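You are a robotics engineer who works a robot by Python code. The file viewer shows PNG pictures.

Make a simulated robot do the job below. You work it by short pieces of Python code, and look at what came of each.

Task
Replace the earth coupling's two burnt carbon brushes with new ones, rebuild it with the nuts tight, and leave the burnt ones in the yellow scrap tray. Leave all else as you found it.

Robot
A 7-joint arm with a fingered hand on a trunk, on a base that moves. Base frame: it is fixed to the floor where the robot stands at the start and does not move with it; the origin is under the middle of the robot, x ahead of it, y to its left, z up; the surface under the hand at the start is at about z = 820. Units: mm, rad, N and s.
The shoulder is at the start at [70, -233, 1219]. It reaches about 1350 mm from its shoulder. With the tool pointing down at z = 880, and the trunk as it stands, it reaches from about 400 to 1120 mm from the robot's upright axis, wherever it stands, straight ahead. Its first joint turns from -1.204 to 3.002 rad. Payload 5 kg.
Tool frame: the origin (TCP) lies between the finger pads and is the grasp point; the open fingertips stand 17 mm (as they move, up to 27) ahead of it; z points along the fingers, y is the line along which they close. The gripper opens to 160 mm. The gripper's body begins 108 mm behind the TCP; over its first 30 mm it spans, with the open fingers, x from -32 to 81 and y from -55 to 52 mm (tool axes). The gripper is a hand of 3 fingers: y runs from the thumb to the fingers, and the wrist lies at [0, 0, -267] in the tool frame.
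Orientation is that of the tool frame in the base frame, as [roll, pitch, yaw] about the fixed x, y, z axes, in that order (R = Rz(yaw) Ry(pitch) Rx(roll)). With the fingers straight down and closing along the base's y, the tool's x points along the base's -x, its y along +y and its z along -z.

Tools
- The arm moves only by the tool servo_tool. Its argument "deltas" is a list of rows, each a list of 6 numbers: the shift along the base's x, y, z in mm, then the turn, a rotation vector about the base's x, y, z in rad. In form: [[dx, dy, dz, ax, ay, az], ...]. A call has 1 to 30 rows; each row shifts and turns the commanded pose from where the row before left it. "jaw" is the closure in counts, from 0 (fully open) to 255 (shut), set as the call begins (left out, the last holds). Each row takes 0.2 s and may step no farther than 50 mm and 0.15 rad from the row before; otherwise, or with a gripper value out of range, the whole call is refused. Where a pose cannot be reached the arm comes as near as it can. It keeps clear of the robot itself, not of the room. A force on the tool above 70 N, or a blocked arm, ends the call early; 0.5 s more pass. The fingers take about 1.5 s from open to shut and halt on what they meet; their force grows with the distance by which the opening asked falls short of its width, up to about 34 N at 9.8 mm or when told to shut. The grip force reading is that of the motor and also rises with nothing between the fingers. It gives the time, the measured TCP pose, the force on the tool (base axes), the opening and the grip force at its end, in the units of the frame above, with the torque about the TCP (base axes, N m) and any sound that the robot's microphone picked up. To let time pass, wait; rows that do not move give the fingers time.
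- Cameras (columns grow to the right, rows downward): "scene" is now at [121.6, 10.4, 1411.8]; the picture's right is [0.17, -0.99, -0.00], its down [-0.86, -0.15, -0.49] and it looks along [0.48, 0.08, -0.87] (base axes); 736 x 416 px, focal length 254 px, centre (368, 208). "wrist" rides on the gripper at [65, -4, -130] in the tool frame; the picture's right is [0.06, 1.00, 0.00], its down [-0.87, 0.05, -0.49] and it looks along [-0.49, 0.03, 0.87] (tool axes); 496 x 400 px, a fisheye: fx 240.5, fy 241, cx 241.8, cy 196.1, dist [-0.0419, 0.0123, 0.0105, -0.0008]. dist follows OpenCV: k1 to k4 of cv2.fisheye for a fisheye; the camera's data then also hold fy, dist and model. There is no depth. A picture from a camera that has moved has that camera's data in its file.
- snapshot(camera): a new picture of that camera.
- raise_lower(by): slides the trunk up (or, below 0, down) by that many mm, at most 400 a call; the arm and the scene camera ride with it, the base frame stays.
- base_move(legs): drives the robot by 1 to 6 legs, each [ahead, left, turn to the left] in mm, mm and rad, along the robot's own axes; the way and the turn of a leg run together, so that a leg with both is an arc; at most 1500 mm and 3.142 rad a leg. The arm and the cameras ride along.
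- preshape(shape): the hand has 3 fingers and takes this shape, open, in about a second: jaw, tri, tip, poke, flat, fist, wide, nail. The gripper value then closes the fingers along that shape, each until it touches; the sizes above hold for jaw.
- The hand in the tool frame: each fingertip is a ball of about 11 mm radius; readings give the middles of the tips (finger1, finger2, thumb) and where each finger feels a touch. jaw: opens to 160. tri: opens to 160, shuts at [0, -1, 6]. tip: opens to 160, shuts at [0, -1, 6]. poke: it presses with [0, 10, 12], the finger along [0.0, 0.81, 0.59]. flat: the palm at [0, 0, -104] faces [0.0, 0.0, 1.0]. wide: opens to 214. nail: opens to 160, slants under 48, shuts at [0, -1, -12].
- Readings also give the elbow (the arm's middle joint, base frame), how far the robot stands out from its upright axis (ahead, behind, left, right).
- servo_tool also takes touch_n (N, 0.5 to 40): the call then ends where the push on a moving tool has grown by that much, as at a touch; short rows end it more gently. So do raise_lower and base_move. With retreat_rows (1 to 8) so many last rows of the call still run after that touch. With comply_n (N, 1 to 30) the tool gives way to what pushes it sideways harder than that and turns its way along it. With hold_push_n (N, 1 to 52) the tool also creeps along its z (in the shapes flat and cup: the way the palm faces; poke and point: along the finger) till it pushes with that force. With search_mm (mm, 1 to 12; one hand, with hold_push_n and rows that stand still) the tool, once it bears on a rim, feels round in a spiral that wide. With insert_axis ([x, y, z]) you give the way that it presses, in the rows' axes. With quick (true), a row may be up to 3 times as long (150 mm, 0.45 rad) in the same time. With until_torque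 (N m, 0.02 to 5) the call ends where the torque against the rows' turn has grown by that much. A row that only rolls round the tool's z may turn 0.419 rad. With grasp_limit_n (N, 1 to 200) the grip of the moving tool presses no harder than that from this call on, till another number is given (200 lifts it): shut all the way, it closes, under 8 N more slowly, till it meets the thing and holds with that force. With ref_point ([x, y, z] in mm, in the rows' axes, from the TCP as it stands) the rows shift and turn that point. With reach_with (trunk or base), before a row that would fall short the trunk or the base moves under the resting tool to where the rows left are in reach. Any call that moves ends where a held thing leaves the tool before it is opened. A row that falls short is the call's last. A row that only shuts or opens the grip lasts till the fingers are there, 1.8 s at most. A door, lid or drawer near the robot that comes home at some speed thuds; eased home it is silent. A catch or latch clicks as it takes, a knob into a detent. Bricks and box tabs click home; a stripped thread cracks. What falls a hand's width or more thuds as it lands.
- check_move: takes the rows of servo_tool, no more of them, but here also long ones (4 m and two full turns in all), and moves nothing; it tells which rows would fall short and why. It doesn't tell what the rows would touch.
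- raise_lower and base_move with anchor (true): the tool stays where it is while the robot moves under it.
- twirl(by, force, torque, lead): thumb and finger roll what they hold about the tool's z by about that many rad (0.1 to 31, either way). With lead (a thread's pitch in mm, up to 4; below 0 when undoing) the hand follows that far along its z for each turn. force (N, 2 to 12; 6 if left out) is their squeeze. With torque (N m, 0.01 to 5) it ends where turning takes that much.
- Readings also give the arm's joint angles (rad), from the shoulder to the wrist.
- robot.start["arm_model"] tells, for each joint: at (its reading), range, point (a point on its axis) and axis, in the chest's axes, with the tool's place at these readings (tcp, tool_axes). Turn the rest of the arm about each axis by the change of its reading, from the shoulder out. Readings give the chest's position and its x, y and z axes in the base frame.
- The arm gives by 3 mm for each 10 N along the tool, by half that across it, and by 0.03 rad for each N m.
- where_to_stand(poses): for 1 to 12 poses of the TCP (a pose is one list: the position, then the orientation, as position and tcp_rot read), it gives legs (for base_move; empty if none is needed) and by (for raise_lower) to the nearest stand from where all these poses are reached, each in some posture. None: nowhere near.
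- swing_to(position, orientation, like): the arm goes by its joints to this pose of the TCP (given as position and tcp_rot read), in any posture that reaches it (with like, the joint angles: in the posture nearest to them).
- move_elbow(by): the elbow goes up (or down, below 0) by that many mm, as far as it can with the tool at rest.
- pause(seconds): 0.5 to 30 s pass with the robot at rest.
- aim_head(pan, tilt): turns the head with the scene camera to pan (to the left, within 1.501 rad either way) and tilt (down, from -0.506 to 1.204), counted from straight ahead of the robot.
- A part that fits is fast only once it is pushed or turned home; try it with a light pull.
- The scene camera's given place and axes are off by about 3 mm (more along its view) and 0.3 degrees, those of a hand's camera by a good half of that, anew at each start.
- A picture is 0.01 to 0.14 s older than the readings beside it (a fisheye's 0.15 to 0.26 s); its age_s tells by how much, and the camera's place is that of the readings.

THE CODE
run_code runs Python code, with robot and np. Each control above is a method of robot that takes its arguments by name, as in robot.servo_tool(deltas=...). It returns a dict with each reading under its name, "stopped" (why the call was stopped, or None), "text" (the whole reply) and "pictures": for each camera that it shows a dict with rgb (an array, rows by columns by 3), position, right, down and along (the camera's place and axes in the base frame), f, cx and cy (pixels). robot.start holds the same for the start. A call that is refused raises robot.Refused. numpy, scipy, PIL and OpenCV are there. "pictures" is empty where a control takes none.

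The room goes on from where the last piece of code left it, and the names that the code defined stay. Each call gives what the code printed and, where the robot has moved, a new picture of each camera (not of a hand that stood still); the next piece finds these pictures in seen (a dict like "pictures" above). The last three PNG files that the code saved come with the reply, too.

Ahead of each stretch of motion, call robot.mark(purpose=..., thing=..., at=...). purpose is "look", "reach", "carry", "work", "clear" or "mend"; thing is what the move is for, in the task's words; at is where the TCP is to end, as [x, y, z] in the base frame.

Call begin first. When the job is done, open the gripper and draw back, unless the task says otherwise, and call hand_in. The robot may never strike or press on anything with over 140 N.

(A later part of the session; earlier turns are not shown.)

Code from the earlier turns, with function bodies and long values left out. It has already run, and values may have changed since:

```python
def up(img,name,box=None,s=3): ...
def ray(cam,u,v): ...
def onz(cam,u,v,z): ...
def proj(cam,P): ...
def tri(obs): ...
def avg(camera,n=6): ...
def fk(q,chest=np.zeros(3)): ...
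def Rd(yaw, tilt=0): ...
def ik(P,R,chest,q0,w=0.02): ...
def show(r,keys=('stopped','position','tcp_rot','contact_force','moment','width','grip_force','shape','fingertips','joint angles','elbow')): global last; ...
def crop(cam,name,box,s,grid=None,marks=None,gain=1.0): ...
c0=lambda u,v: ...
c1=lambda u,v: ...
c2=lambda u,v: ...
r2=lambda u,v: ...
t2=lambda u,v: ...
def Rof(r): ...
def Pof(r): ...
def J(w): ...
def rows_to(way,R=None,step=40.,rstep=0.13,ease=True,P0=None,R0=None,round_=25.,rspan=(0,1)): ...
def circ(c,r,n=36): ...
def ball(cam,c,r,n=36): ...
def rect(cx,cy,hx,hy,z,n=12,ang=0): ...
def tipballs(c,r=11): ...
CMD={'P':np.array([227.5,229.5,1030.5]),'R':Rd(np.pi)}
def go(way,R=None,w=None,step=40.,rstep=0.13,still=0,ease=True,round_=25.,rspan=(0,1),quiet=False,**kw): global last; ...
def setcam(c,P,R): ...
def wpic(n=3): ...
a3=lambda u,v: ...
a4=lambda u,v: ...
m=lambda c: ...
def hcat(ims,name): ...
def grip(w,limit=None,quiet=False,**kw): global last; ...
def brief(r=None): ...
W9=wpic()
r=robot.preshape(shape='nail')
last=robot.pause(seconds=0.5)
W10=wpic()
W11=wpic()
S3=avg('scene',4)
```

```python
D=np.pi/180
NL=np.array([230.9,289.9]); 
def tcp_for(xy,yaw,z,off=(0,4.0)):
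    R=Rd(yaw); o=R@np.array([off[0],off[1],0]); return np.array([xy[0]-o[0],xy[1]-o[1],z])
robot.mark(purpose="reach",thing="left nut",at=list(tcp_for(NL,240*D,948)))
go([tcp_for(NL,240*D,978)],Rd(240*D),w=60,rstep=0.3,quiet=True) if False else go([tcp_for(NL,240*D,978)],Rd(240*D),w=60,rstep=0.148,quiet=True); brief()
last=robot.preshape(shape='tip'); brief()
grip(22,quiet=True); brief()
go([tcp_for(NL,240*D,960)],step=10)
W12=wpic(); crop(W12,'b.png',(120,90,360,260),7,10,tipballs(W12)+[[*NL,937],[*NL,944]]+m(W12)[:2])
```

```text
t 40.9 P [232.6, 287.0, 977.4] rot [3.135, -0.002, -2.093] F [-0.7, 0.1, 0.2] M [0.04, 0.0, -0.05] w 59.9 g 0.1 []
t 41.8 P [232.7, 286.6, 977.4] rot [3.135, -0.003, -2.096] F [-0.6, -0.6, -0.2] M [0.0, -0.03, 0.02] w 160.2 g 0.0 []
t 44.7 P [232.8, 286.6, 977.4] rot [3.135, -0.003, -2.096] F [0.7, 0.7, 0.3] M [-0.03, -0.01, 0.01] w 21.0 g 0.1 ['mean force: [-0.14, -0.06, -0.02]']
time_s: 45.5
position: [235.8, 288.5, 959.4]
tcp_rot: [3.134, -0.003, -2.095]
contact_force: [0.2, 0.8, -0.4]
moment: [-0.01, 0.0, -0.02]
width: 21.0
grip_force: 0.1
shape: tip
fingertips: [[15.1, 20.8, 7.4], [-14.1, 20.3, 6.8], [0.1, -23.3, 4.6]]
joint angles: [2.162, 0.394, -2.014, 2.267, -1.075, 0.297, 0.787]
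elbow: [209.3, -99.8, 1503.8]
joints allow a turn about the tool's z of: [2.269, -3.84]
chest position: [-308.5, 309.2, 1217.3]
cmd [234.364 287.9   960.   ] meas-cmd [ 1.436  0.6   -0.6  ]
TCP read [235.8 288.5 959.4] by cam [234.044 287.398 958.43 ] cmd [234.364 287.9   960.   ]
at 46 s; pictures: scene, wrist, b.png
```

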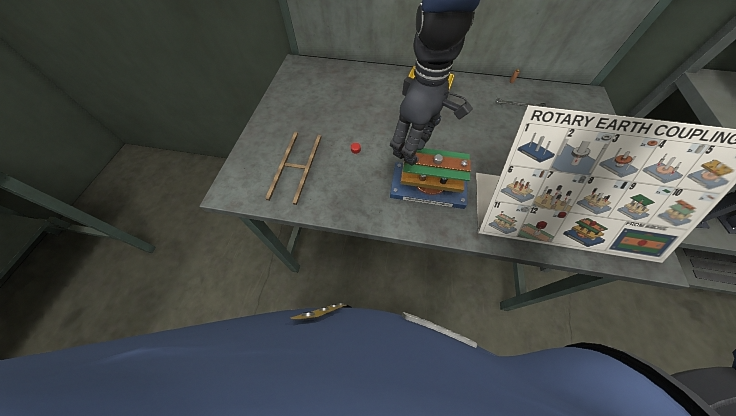

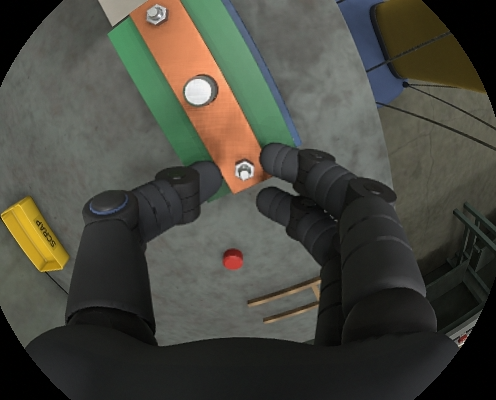

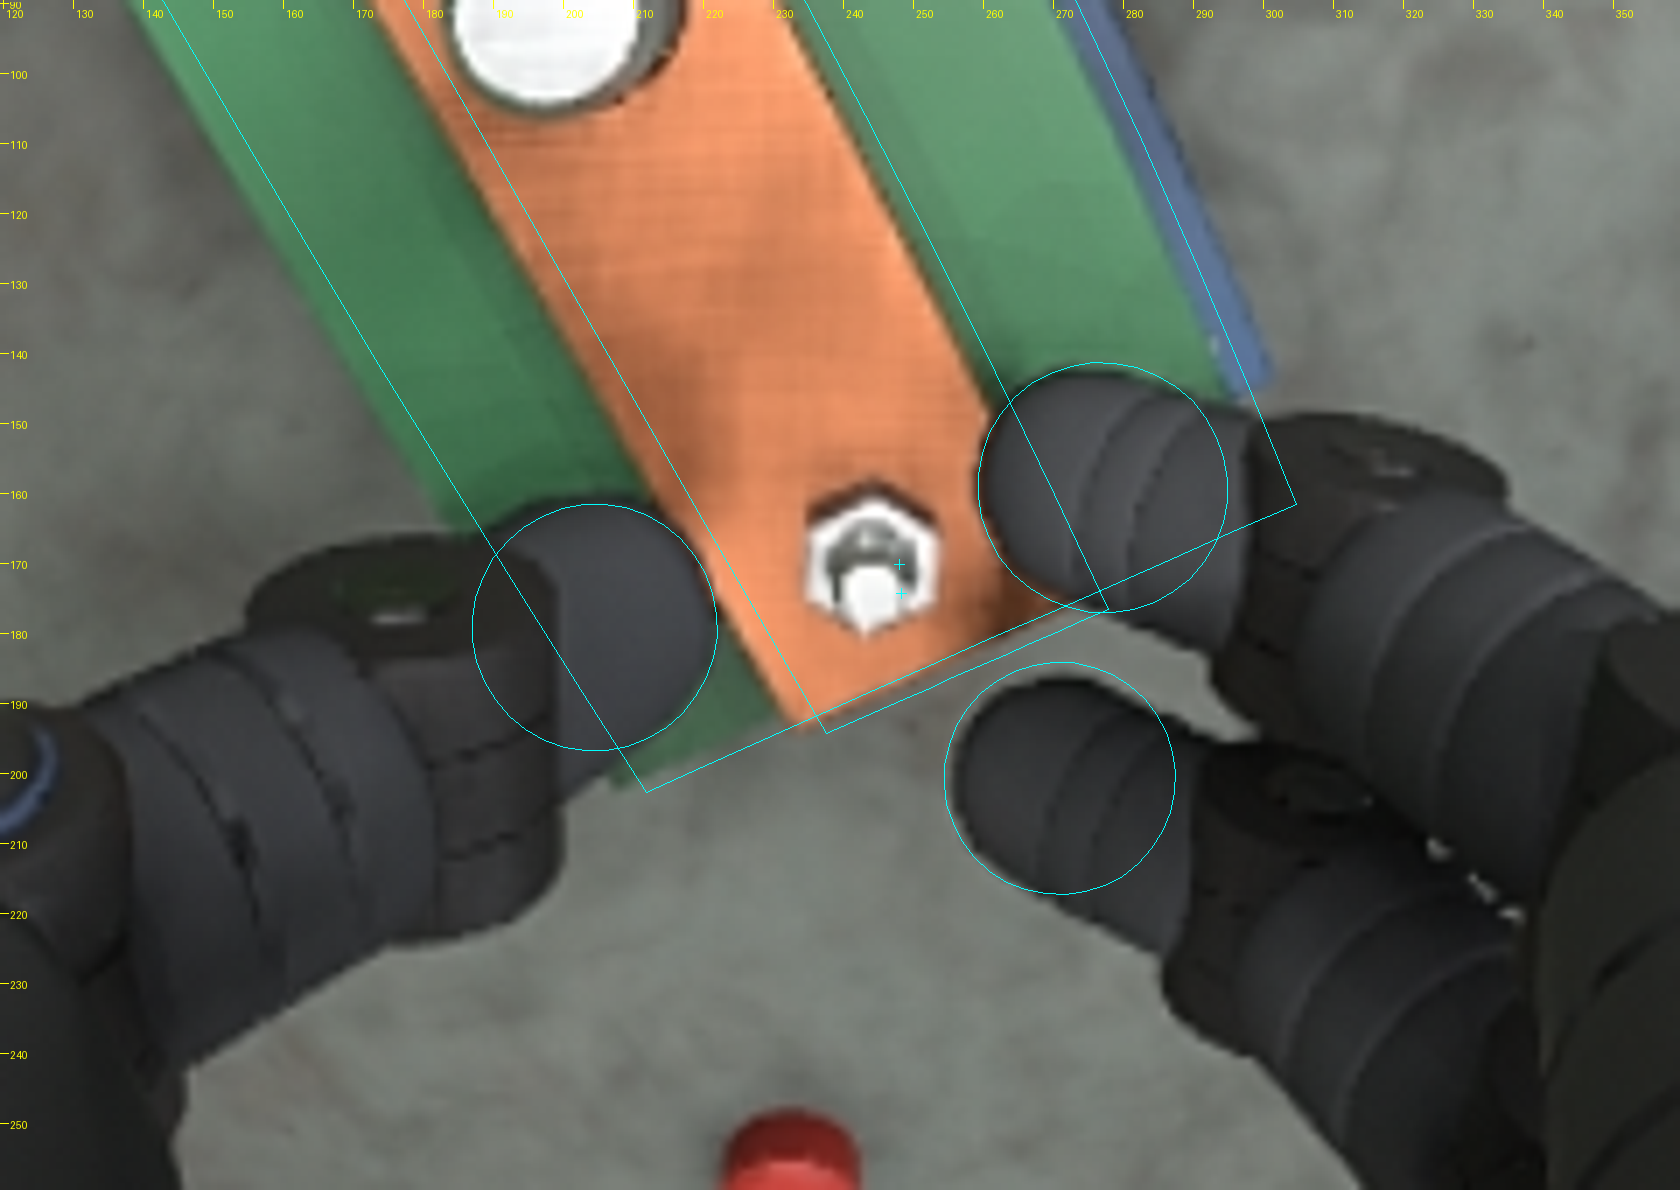

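```python
def toolcam(c):
    d=dict(c); return setcam(d,np.zeros(3),np.eye(3))
def intool(c,u,v,zt):
    """point seen at (u,v) that lies zt ahead of the TCP, in tool axes"""
    return onz(toolcam(c),u,v,zt)
q=intool(W12,243.7,170.3,22.3); print(q, W12['P']+W12['R']@q)
q10=intool(W10,241.2,161.7,37.9); print(q10, W10['P']+W10['R']@q10)
d=Rd(240*D)@np.array([q[0],q[1]-4,0]); print(d)
tgt=CMD['P']+d
go([[tgt[0],tgt[1],953]],step=5,quiet=True); brief()
go([[tgt[0],tgt[1],944]],step=1.5,ease=False,touch_n=1.5)
W13=wpic(); crop(W13,'b.png',(190,130,300,230),14,10,tipballs(W13))
```

```text
[-0.138  1.397 22.3  ] [233.631 288.814 936.625]
[ 0.062 -0.371 37.9  ] [231.295 289.535 936.991]
[ 2.323 -1.182  0.   ]
t 46.2 P [235.9, 287.8, 953.6] rot [3.134, -0.003, -2.095] F [-0.5, 0.1, -0.1] M [-0.04, 0.01, -0.02] w 21.0 g 0.1 []
time_s: 48.3
position: [236.8, 288.6, 949.0]
tcp_rot: [3.131, 0.005, -2.096]
contact_force: [2.3, 3.5, 0.1]
moment: [-0.04, 0.03, -0.07]
width: 21.8
grip_force: 0.0
shape: tip
fingertips: [[15.1, 20.8, 7.4], [-16.0, 23.0, 7.1], [0.1, -23.3, 4.6]]
joint angles: [2.143, 0.4, -2.019, 2.265, -1.073, 0.278, 0.78]
elbow: [214.7, -103.1, 1490.1]
joints allow a turn about the tool's z of: [2.269, -3.84]
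chest position: [-308.4, 309.9, 1217.2]
stopped in row 7: the force on the tool changed by as much as was asked; the commanded pose now lies on the row's line, as far along as the tool got
cmd [236.8 288.6 949. ] meas-cmd [0. 0. 0.]
TCP read [236.8 288.6 949. ] by cam [235.939 287.643 948.28 ] cmd [236.8 288.6 949. ]
at 48 s; pictures: scene, wrist, b.png
```

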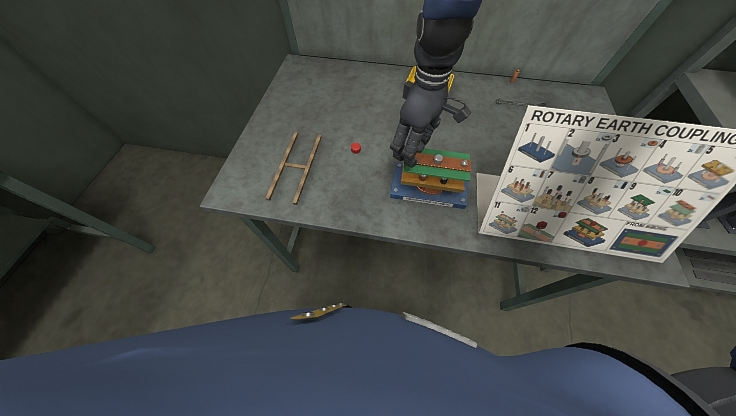

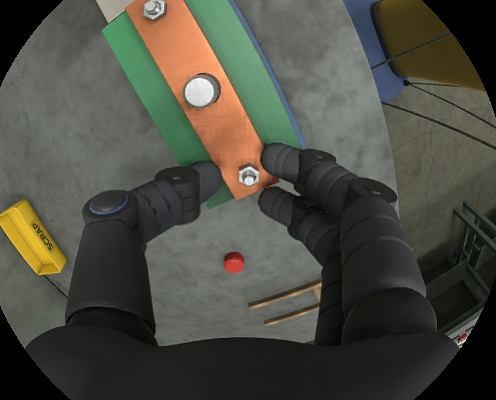

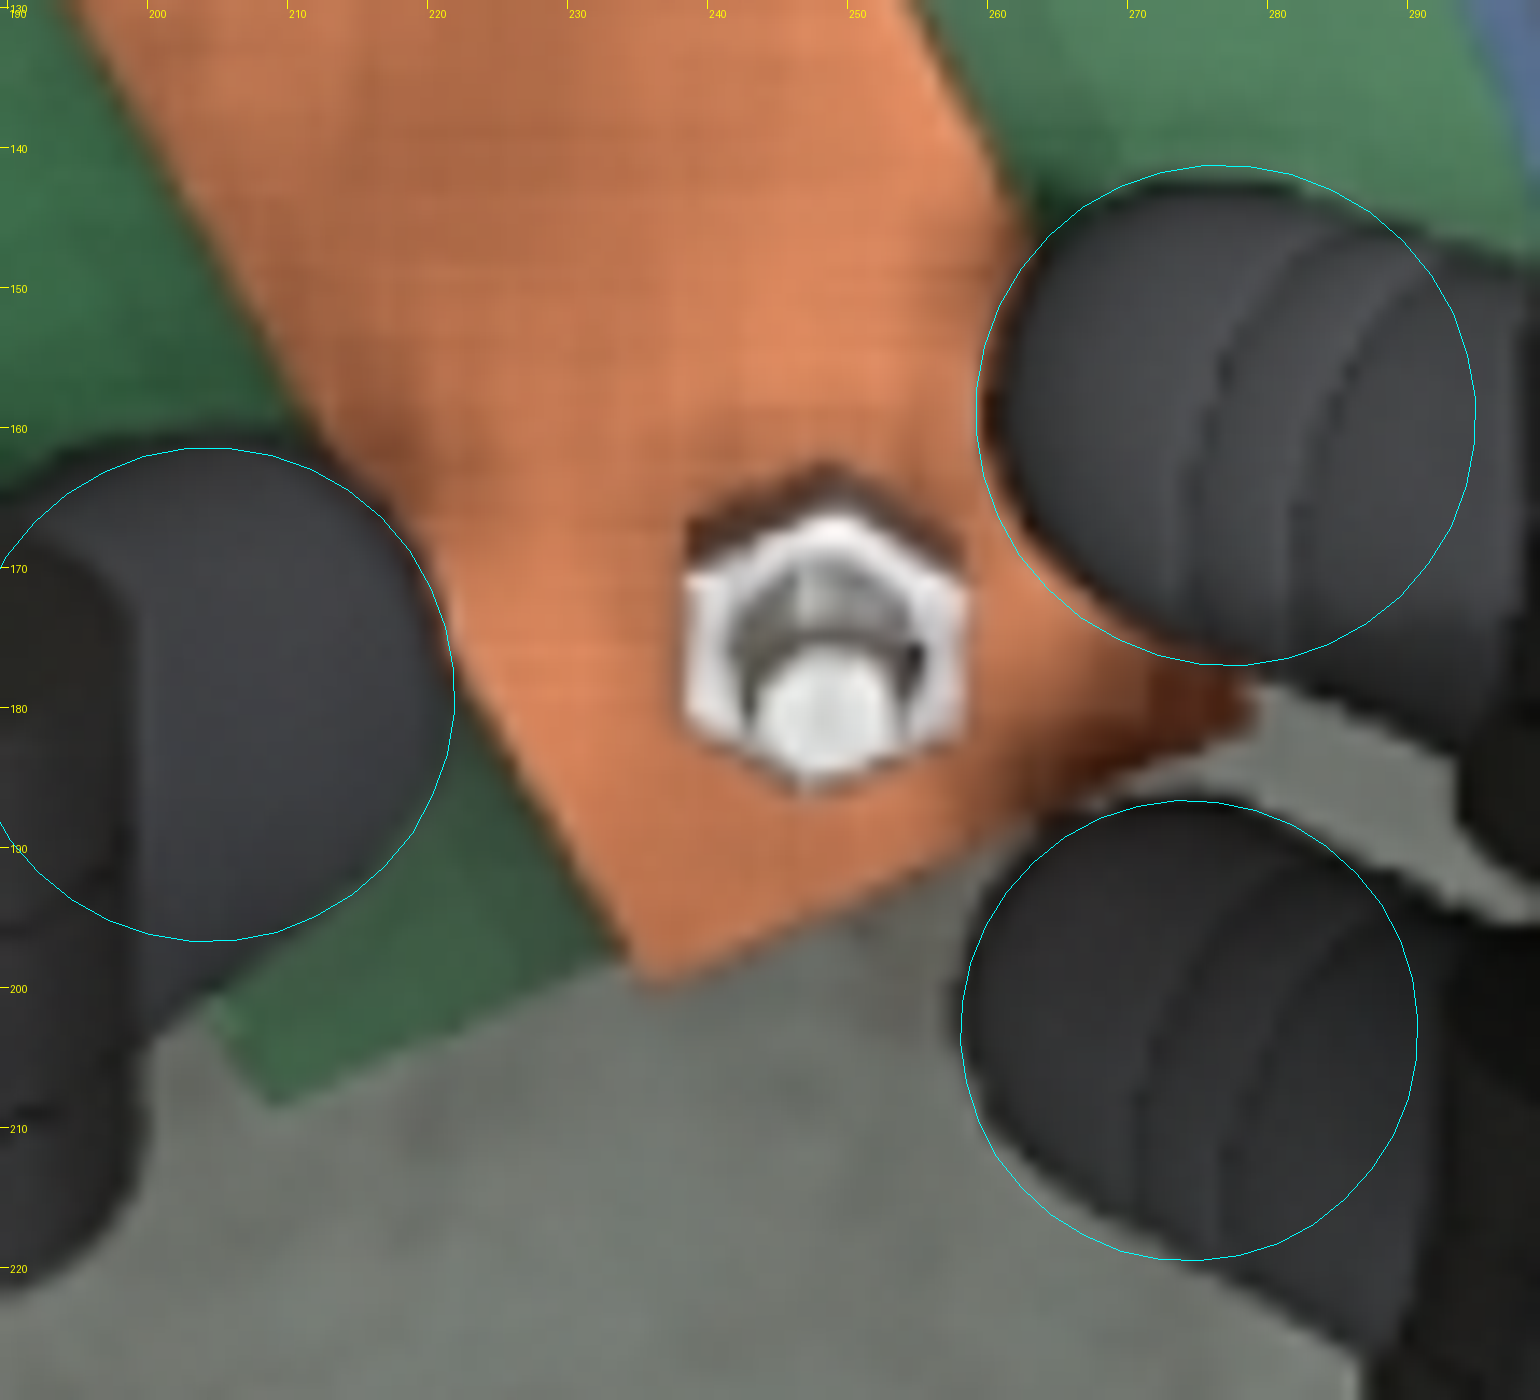

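```python
last=robot.pause(seconds=0.6); show(last)
W13=wpic(); crop(W13,'b.png',(190,130,300,230),14,10,tipballs(W13))
S3=avg('scene',4); crop(S3,'a.png',(375,115,465,185),14,10)
print(intool(W13,248.3,176,11))
```

```text
time_s: 48.9
position: [237.5, 289.6, 950.3]
tcp_rot: [3.133, 0.004, -2.098]
contact_force: [2.1, 3.9, 0.5]
mean force: [1.99, 4.95, 0.53]
moment: [-0.07, 0.0, -0.08]
width: 21.5
grip_force: 0.2
shape: tip
fingertips: [[15.1, 22.0, 7.3], [-16.0, 23.0, 7.1], [0.1, -23.3, 4.6]]
joint angles: [2.143, 0.4, -2.019, 2.264, -1.073, 0.278, 0.78]
elbow: [213.7, -101.3, 1490.1]
chest position: [-308.5, 309.7, 1217.3]
TCP read [237.5 289.6 950.3] by cam [236.549 287.401 948.66 ] cmd [236.8 288.6 949. ]
[ 0.896  4.217 11.   ]
at 49 s; pictures: scene, wrist, b.png, a.png
```

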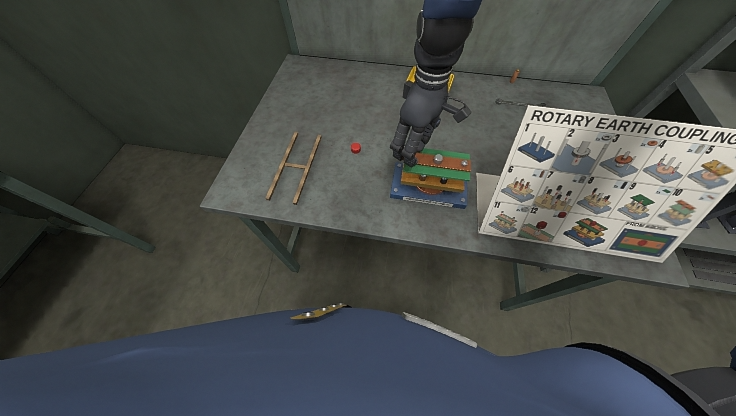

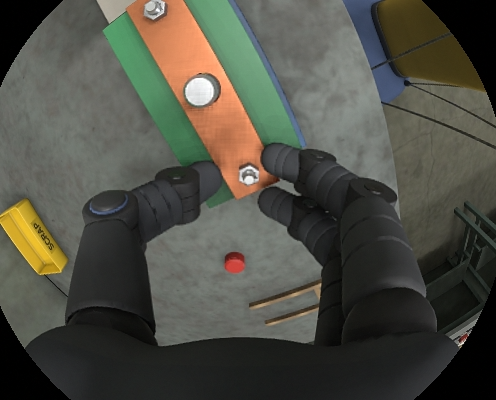

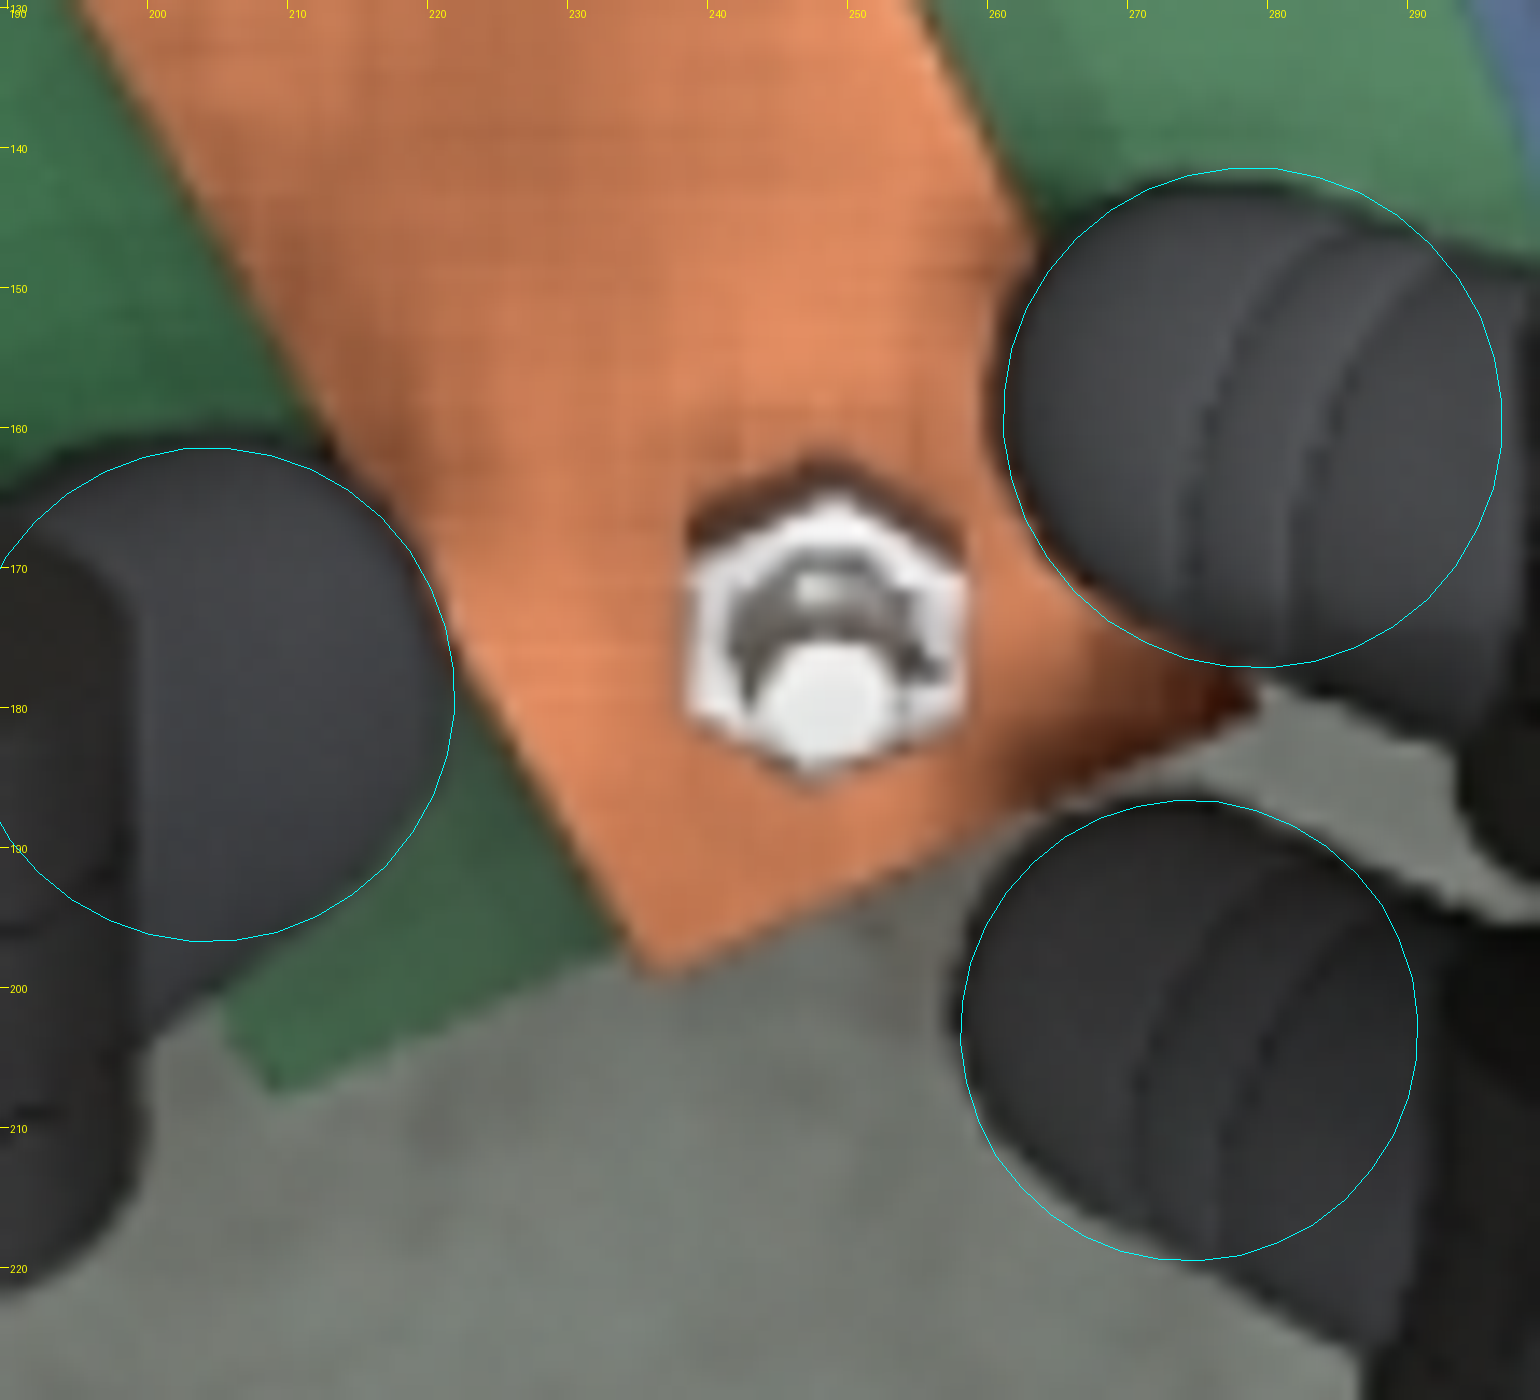

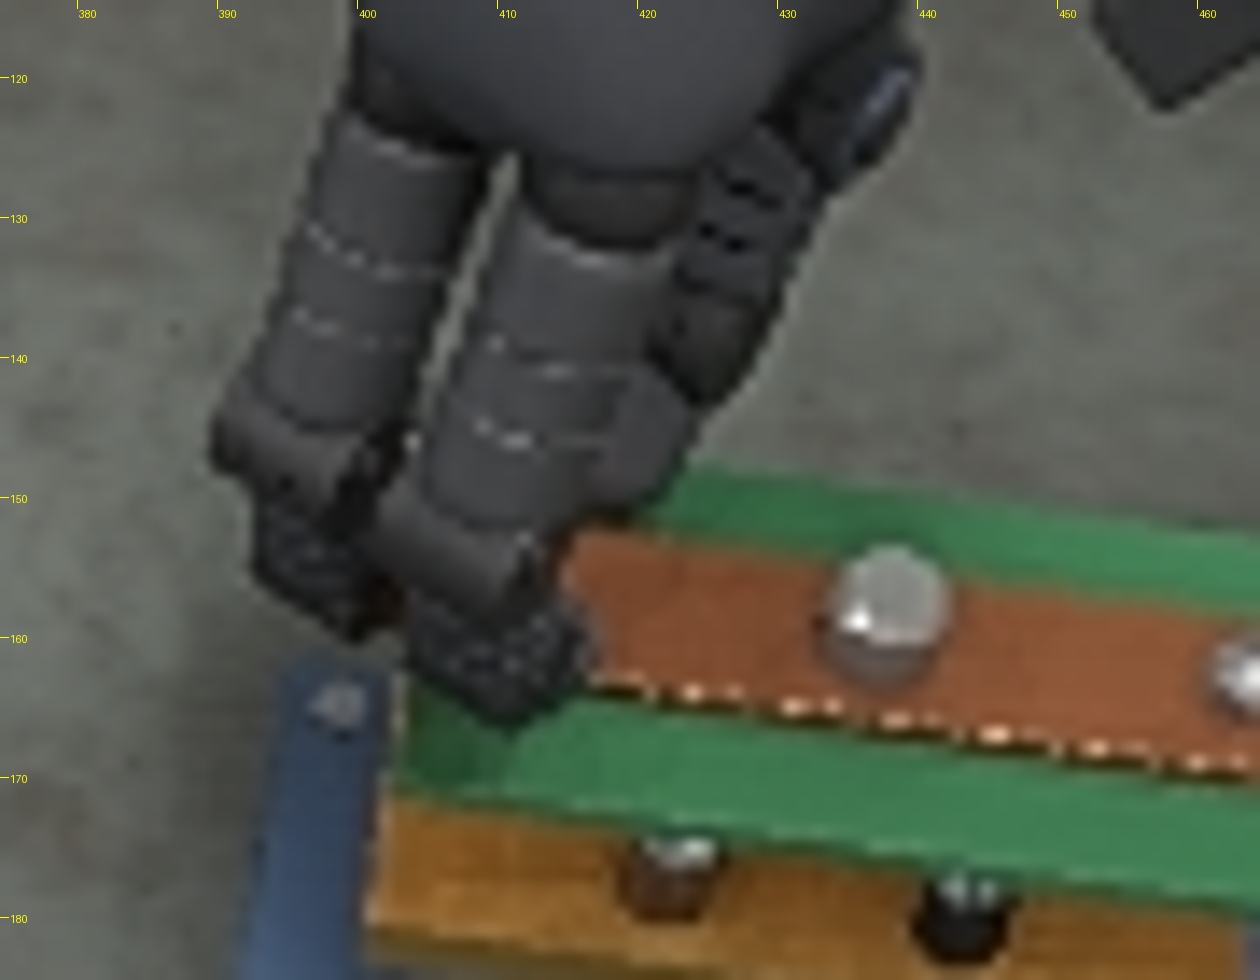

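```python
obs=dict(stud=[(22.3,65.7),(240.9,165.9),(248.4,180.4)],nut=[(29.5,65),(241.2,161.6),(248.5,175.6)],barBL=[(52,84.3),(259.2,179.8),(236.3,199.6)],barFL=[(50.5,35.2),(263.2,139.1),(279.9,180.4)],gBL=[(59.5,115.7),(256.9,201.9),(209.4,207.9)])
for k,v in obs.items():
    print(k,tri([(W9,*v[0]),(W10,*v[1]),(W13,*v[2])]),tri([(W9,*v[0]),(W10,*v[1])])[0],tri([(W10,*v[1]),(W13,*v[2])])[0])
# depth from the known 124 mm between nuts / 33 mm bar width
for zt in (12,14,16,18,20):
    print(zt,np.linalg.norm(intool(W13,236.3,199.6,zt)-intool(W13,279.9,180.4,zt)), np.linalg.norm(intool(W10,259.2,179.8,zt+25.5)-intool(W10,263.2,139.1,zt+25.5)))
crop(W13,'a.png',(90,0,320,220),6,10)
```

```text
stud (array([232.319, 289.813, 944.133]), [0.4, 0.7, 0.9]) [231.947 289.392 943.617] [232.424 289.681 944.432]
nut (array([232.013, 289.854, 937.207]), [0.0, 0.9, 0.9]) [231.645 289.416 936.652] [232.108 289.927 936.9  ]
barBL (array([249.029, 305.437, 930.999]), [0.1, 0.9, 0.9]) [248.728 305.007 930.31 ] [249.03  305.377 931.143]
barFL (array([215.13 , 305.471, 930.953]), [0.1, 0.9, 1.0]) [214.657 304.989 930.293] [215.209 305.485 930.844]
gBL (array([272.118, 305.565, 926.261]), [0.1, 0.5, 0.6]) [271.849 305.514 926.092] [272.644 305.861 925.331]
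12 32.404736670018 32.66975275661879
14 32.86114141184924 33.05983935669782
16 33.31754615368048 33.44992595677687
18 33.773950895511724 33.84001255685589
20 34.23035563734297 34.23009915693492
at 49 s; pictures: a.png
```

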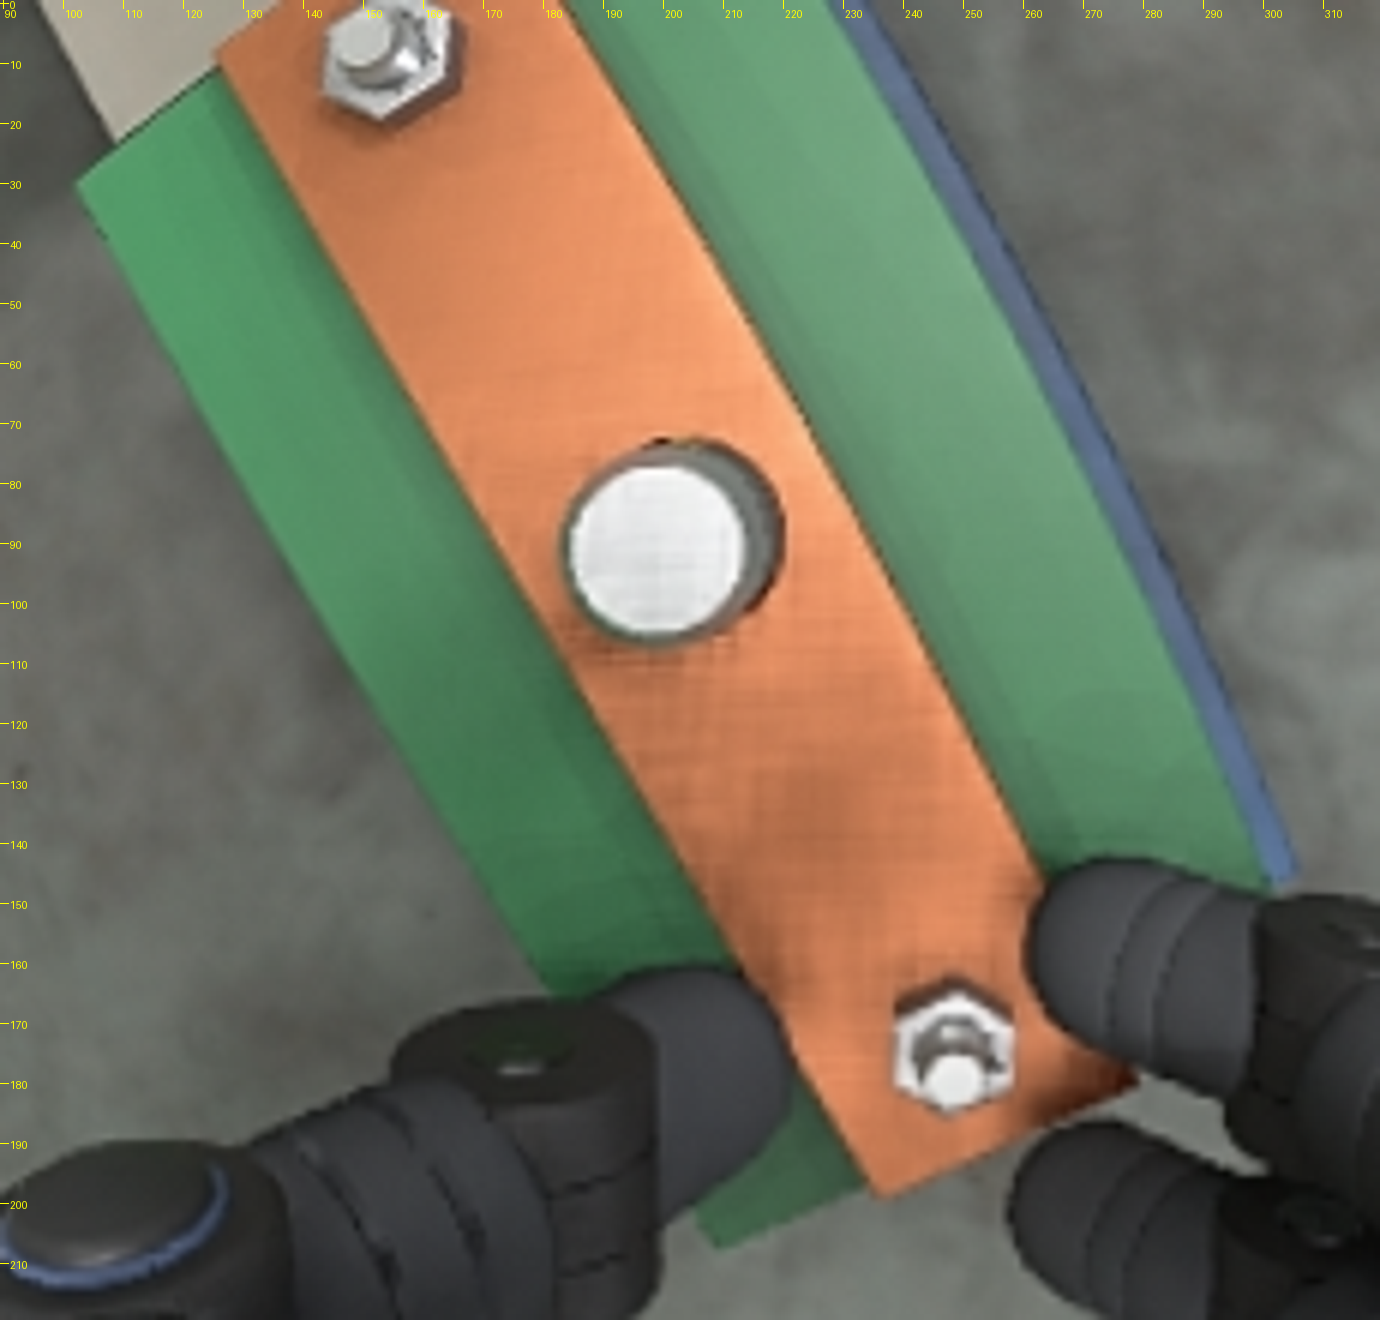

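```python
CMD['P']=np.array([236.7,286.7,949.0]); CMD['R']=Rd(240*D)
robot.mark(purpose="mend",thing="left nut (take the nail shape for a lower grip)",at=[236.5,287,932])
go([[236.7,286.7,963]],step=8,quiet=True); brief()
last=robot.preshape(shape='nail'); brief()
grip(17,200,quiet=True); brief(); print(last['fingertips'])
go([[236.7,286.7,940]],step=10,quiet=True); brief(); print(last['fingertips'])
W14=wpic(); crop(W14,'b.png',(180,130,310,240),12,10,tipballs(W14))
```

```text
t 49.8 P [237.4, 288.4, 962.7] rot [-3.141, 0.001, -2.097] F [-0.8, 0.1, 0.0] M [0.0, 0.02, -0.02] w 21.3 g 0.0 []
t 50.7 P [237.3, 288.4, 962.7] rot [-3.14, 0.003, -2.096] F [-0.5, 0.0, 0.5] M [0.01, -0.01, 0.03] w 159.4 g 0.0 []
t 54.0 P [237.3, 288.4, 962.7] rot [-3.14, 0.003, -2.096] F [-0.6, -0.3, -0.4] M [0.03, 0.04, 0.02] w 17.9 g 0.1 ['mean force: [-0.06, 0.12, 0.08]']
[[14.7, 17.7, -12.7], [-15.3, 17.9, -12.4], [-0.3, -21.4, -12.8]]
t 55.1 P [237.3, 285.5, 941.3] rot [-3.14, 0.003, -2.097] F [0.5, -0.4, -0.4] M [0.03, -0.01, 0.02] w 17.8 g 0.1 []
[[14.9, 19.0, -11.9], [-14.4, 19.0, -11.8], [-0.3, -21.4, -12.8]]
TCP read [237.3 285.5 941.3] by cam [236.872 285.489 940.592] cmd [236.7 286.7 940. ]
at 55 s; pictures: scene, wrist, b.png
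```

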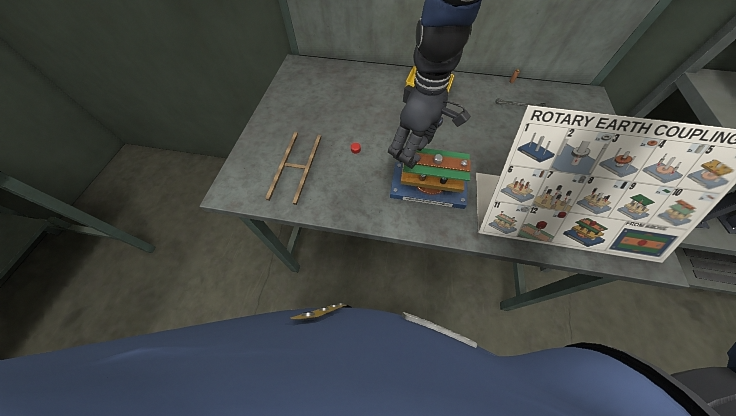

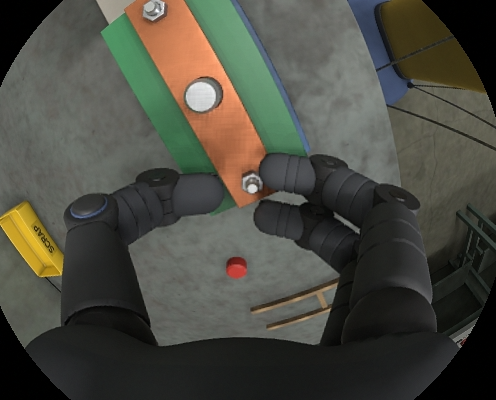

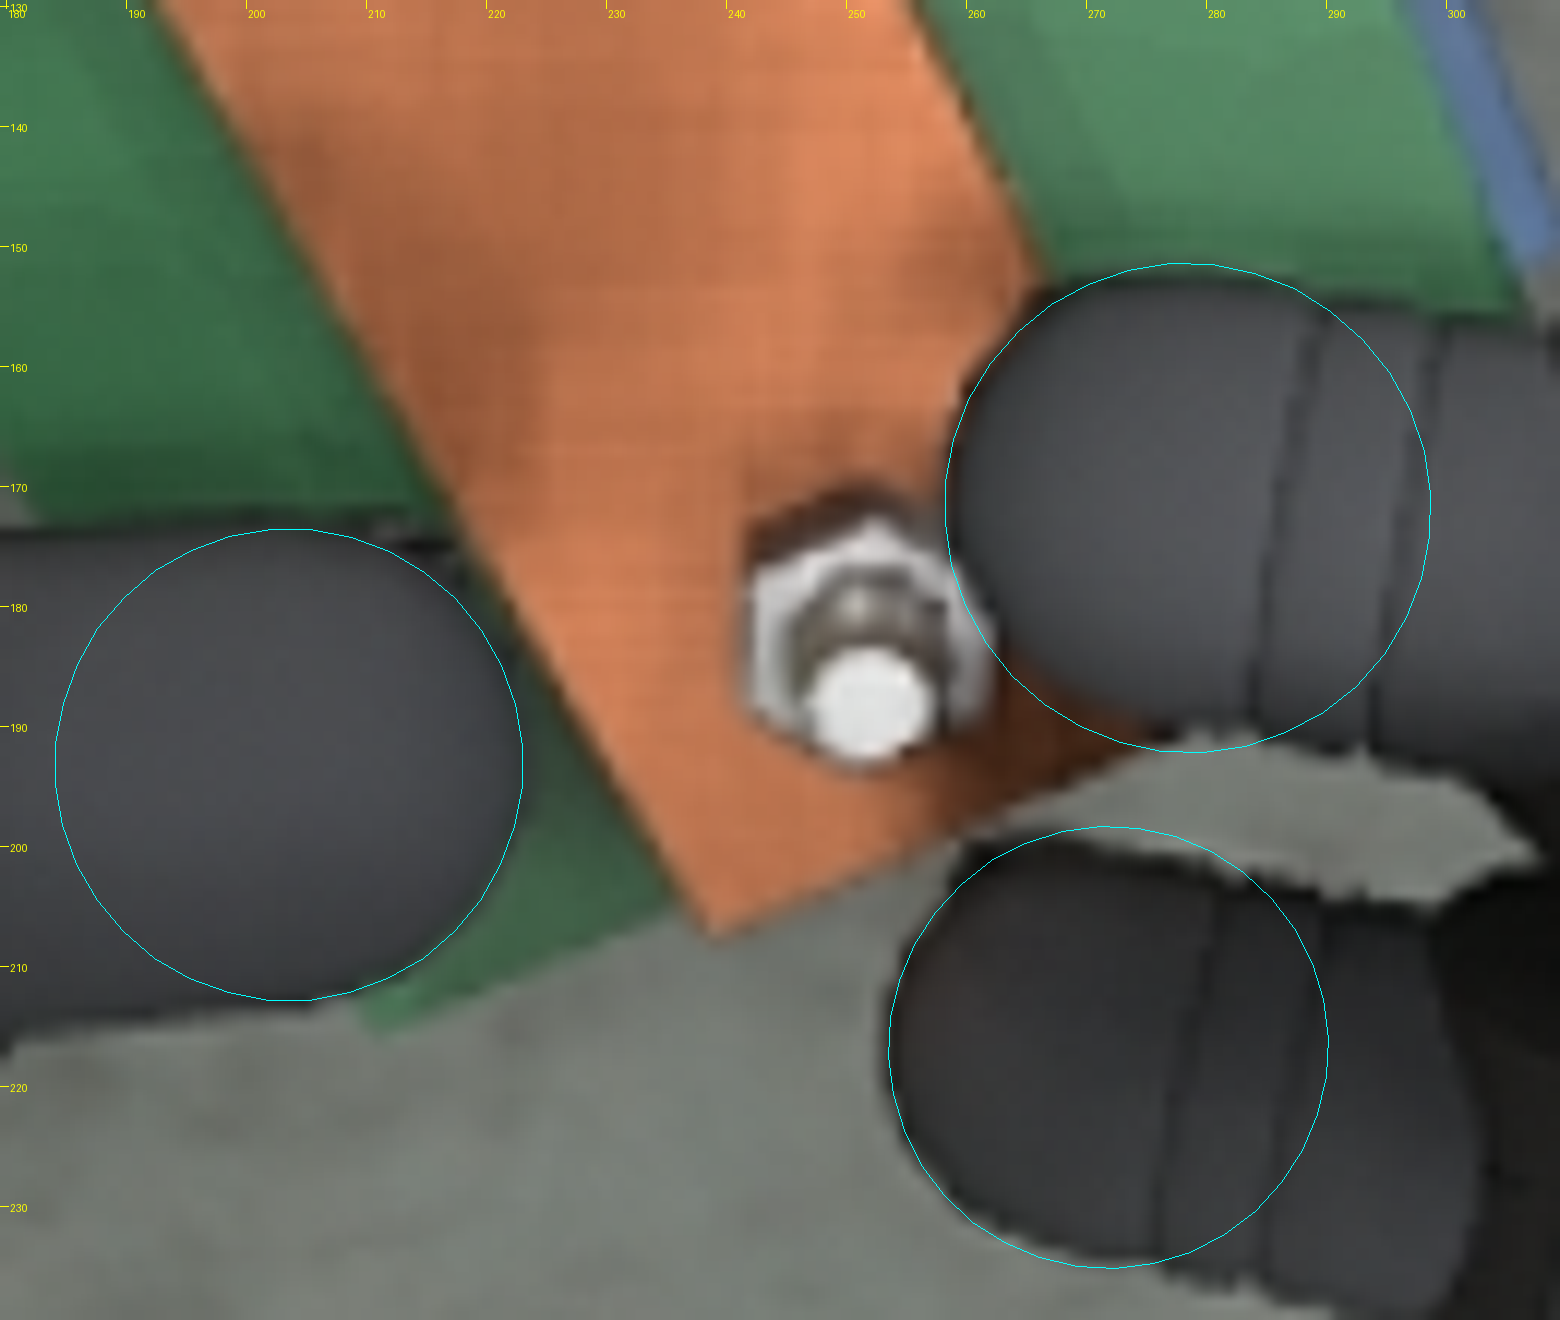

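```python
q=intool(W14,251.6,183.2,3.6); print(q)
d=Rd(240*D)@np.array([q[0],q[1]-4,0]); tgt=CMD['P']+d; print(tgt)
robot.mark(purpose="reach",thing="left nut",at=[tgt[0],tgt[1],930])
go([[tgt[0],tgt[1],934]],step=4,quiet=True); brief()
go([[tgt[0],tgt[1],926]],step=1.0,ease=False,touch_n=1.5,quiet=True); brief()
CMD['P'][:2]=tgt[:2]; CMD['R']=Rd(240*D)
W15=wpic(); crop(W15,'b.png',(180,130,310,240),12,10,tipballs(W15))
```

```text
[-0.495  6.192  3.6  ]
[235.05  288.225 940.   ]
t 55.8 P [235.0, 287.4, 934.5] rot [-3.14, 0.003, -2.097] F [-0.1, -0.9, 0.1] M [-0.01, 0.0, 0.01] w 17.8 g 0.1 []
t 57.6 P [236.1, 287.4, 930.1] rot [-3.14, 0.0, -2.096] F [0.3, -0.2, 1.0] M [0.01, -0.01, 0.05] w 17.9 g 0.2 ['touch: [-, [-12.3, 11.9, -2.1], -]', "stopped in row 6: the force on the tool changed by as much as was asked; the commanded pose now lies on the row's line, as far along as the tool got"]
TCP read [236.1 287.4 930.1] by cam [235.635 287.522 929.132] cmd [235.05  288.225 930.1  ]
at 58 s; pictures: scene, wrist, b.png
```

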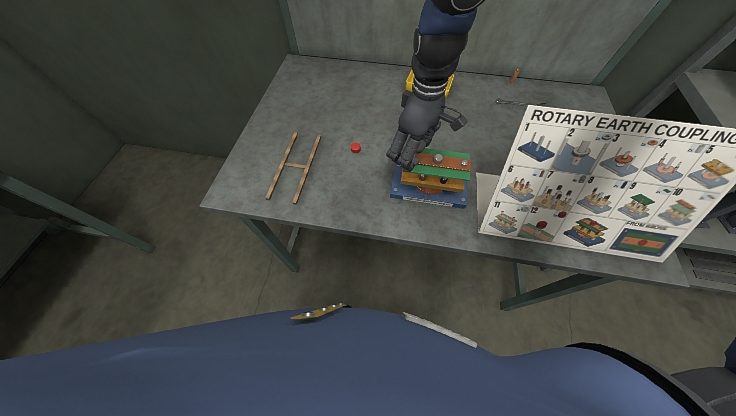

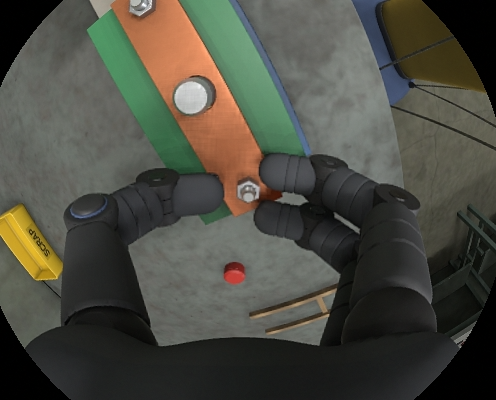

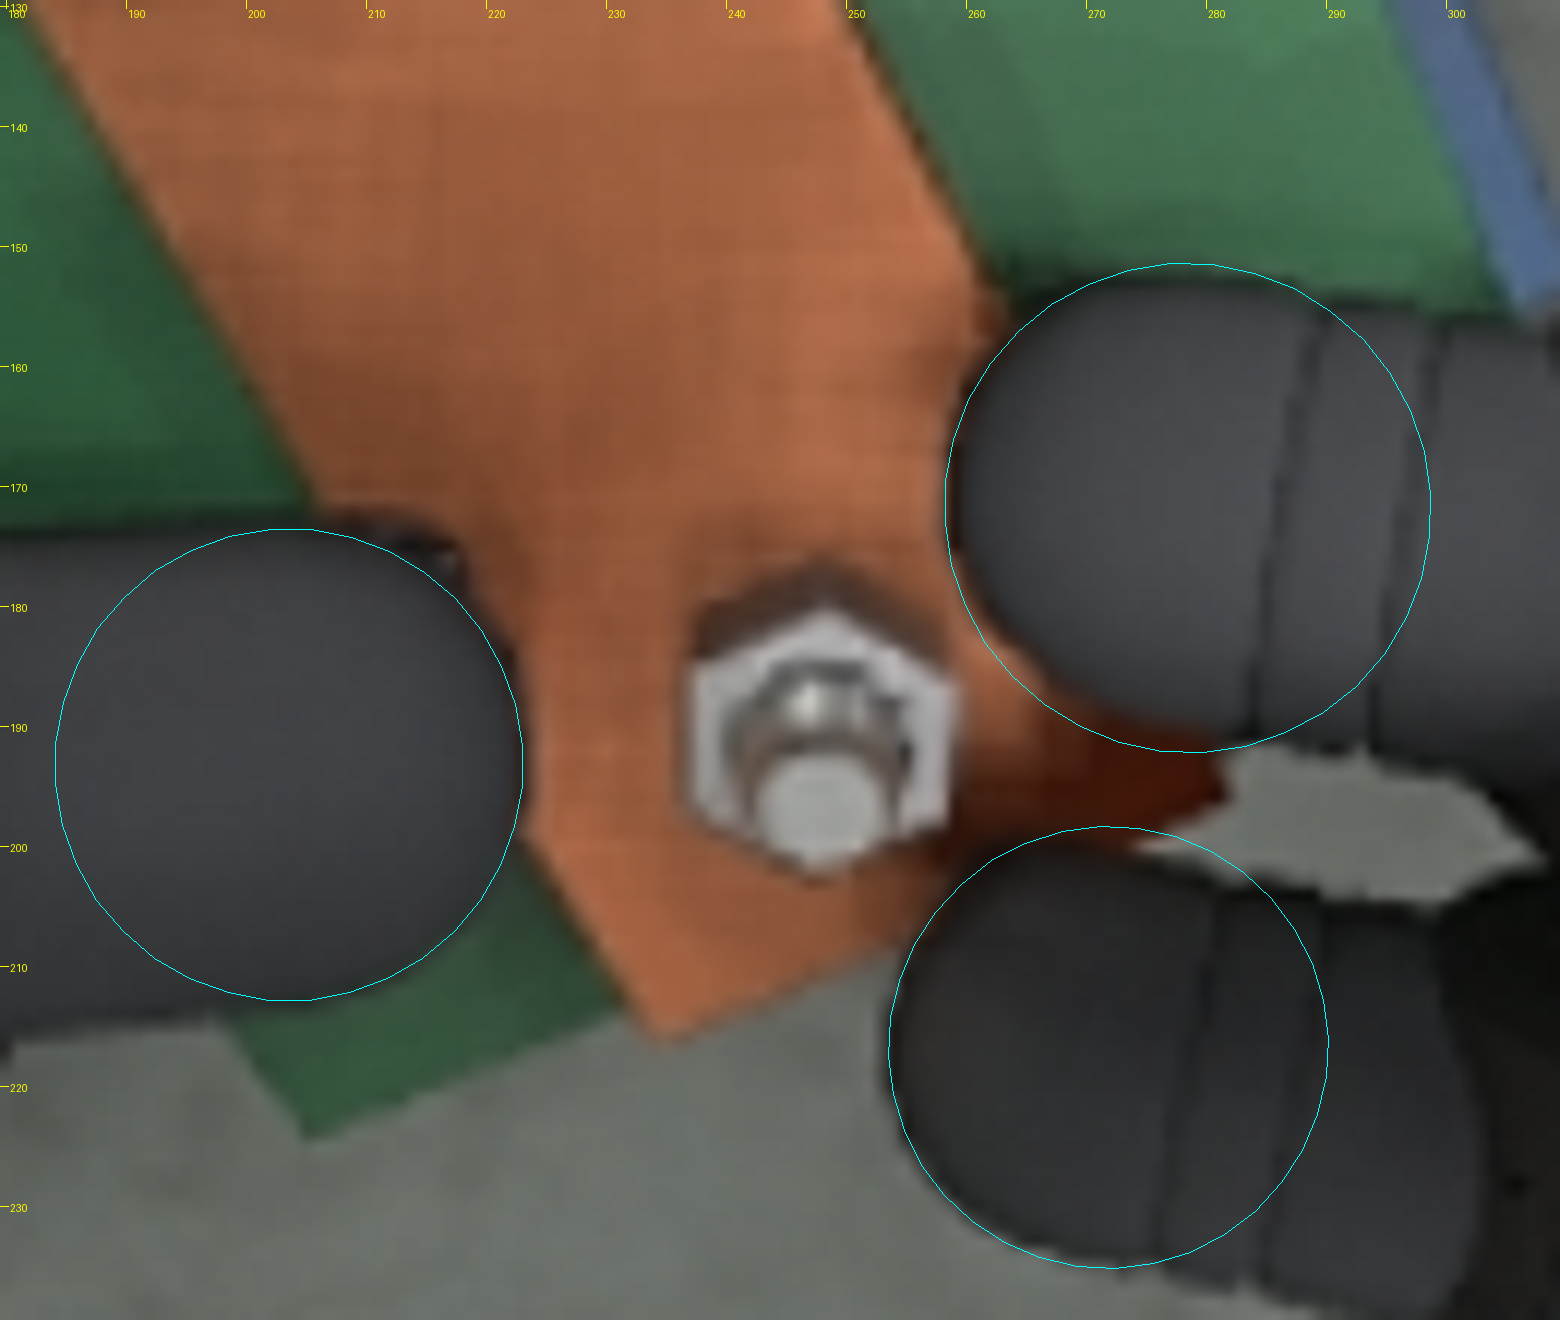

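```python
print(intool(W15,248,191,-8.3))
CMD['P'][2]=929.6
grip(0,12)
W16=wpic(); crop(W16,'b.png',(180,130,310,240),12,10,tipballs(W16))
```

```text
[ 0.239  3.624 -8.3  ]
time_s: 58.6
position: [235.8, 288.5, 929.9]
tcp_rot: [-3.14, 0.002, -2.097]
contact_force: [2.1, 3.2, 3.5]
mean force: [0.12, 0.62, 1.5]
moment: [0.07, 0.01, -0.04]
width: 0.1
grip_force: 2.3
shape: nail
fingertips: [[15.1, 10.0, -12.6], [-15.2, 8.2, -12.0], [-0.4, -11.3, -13.6]]
joint angles: [2.119, 0.386, -2.033, 2.267, -1.072, 0.236, 0.789]
elbow: [224.6, -97.0, 1481.8]
joints allow a turn about the tool's z of: [2.269, -3.84]
chest position: [-310.2, 310.2, 1216.6]
TCP read [235.8 288.5 929.9] by cam [236.748 287.812 931.097] cmd [235.05  288.225 929.6  ]
at 59 s; pictures: scene, wrist, b.png
```

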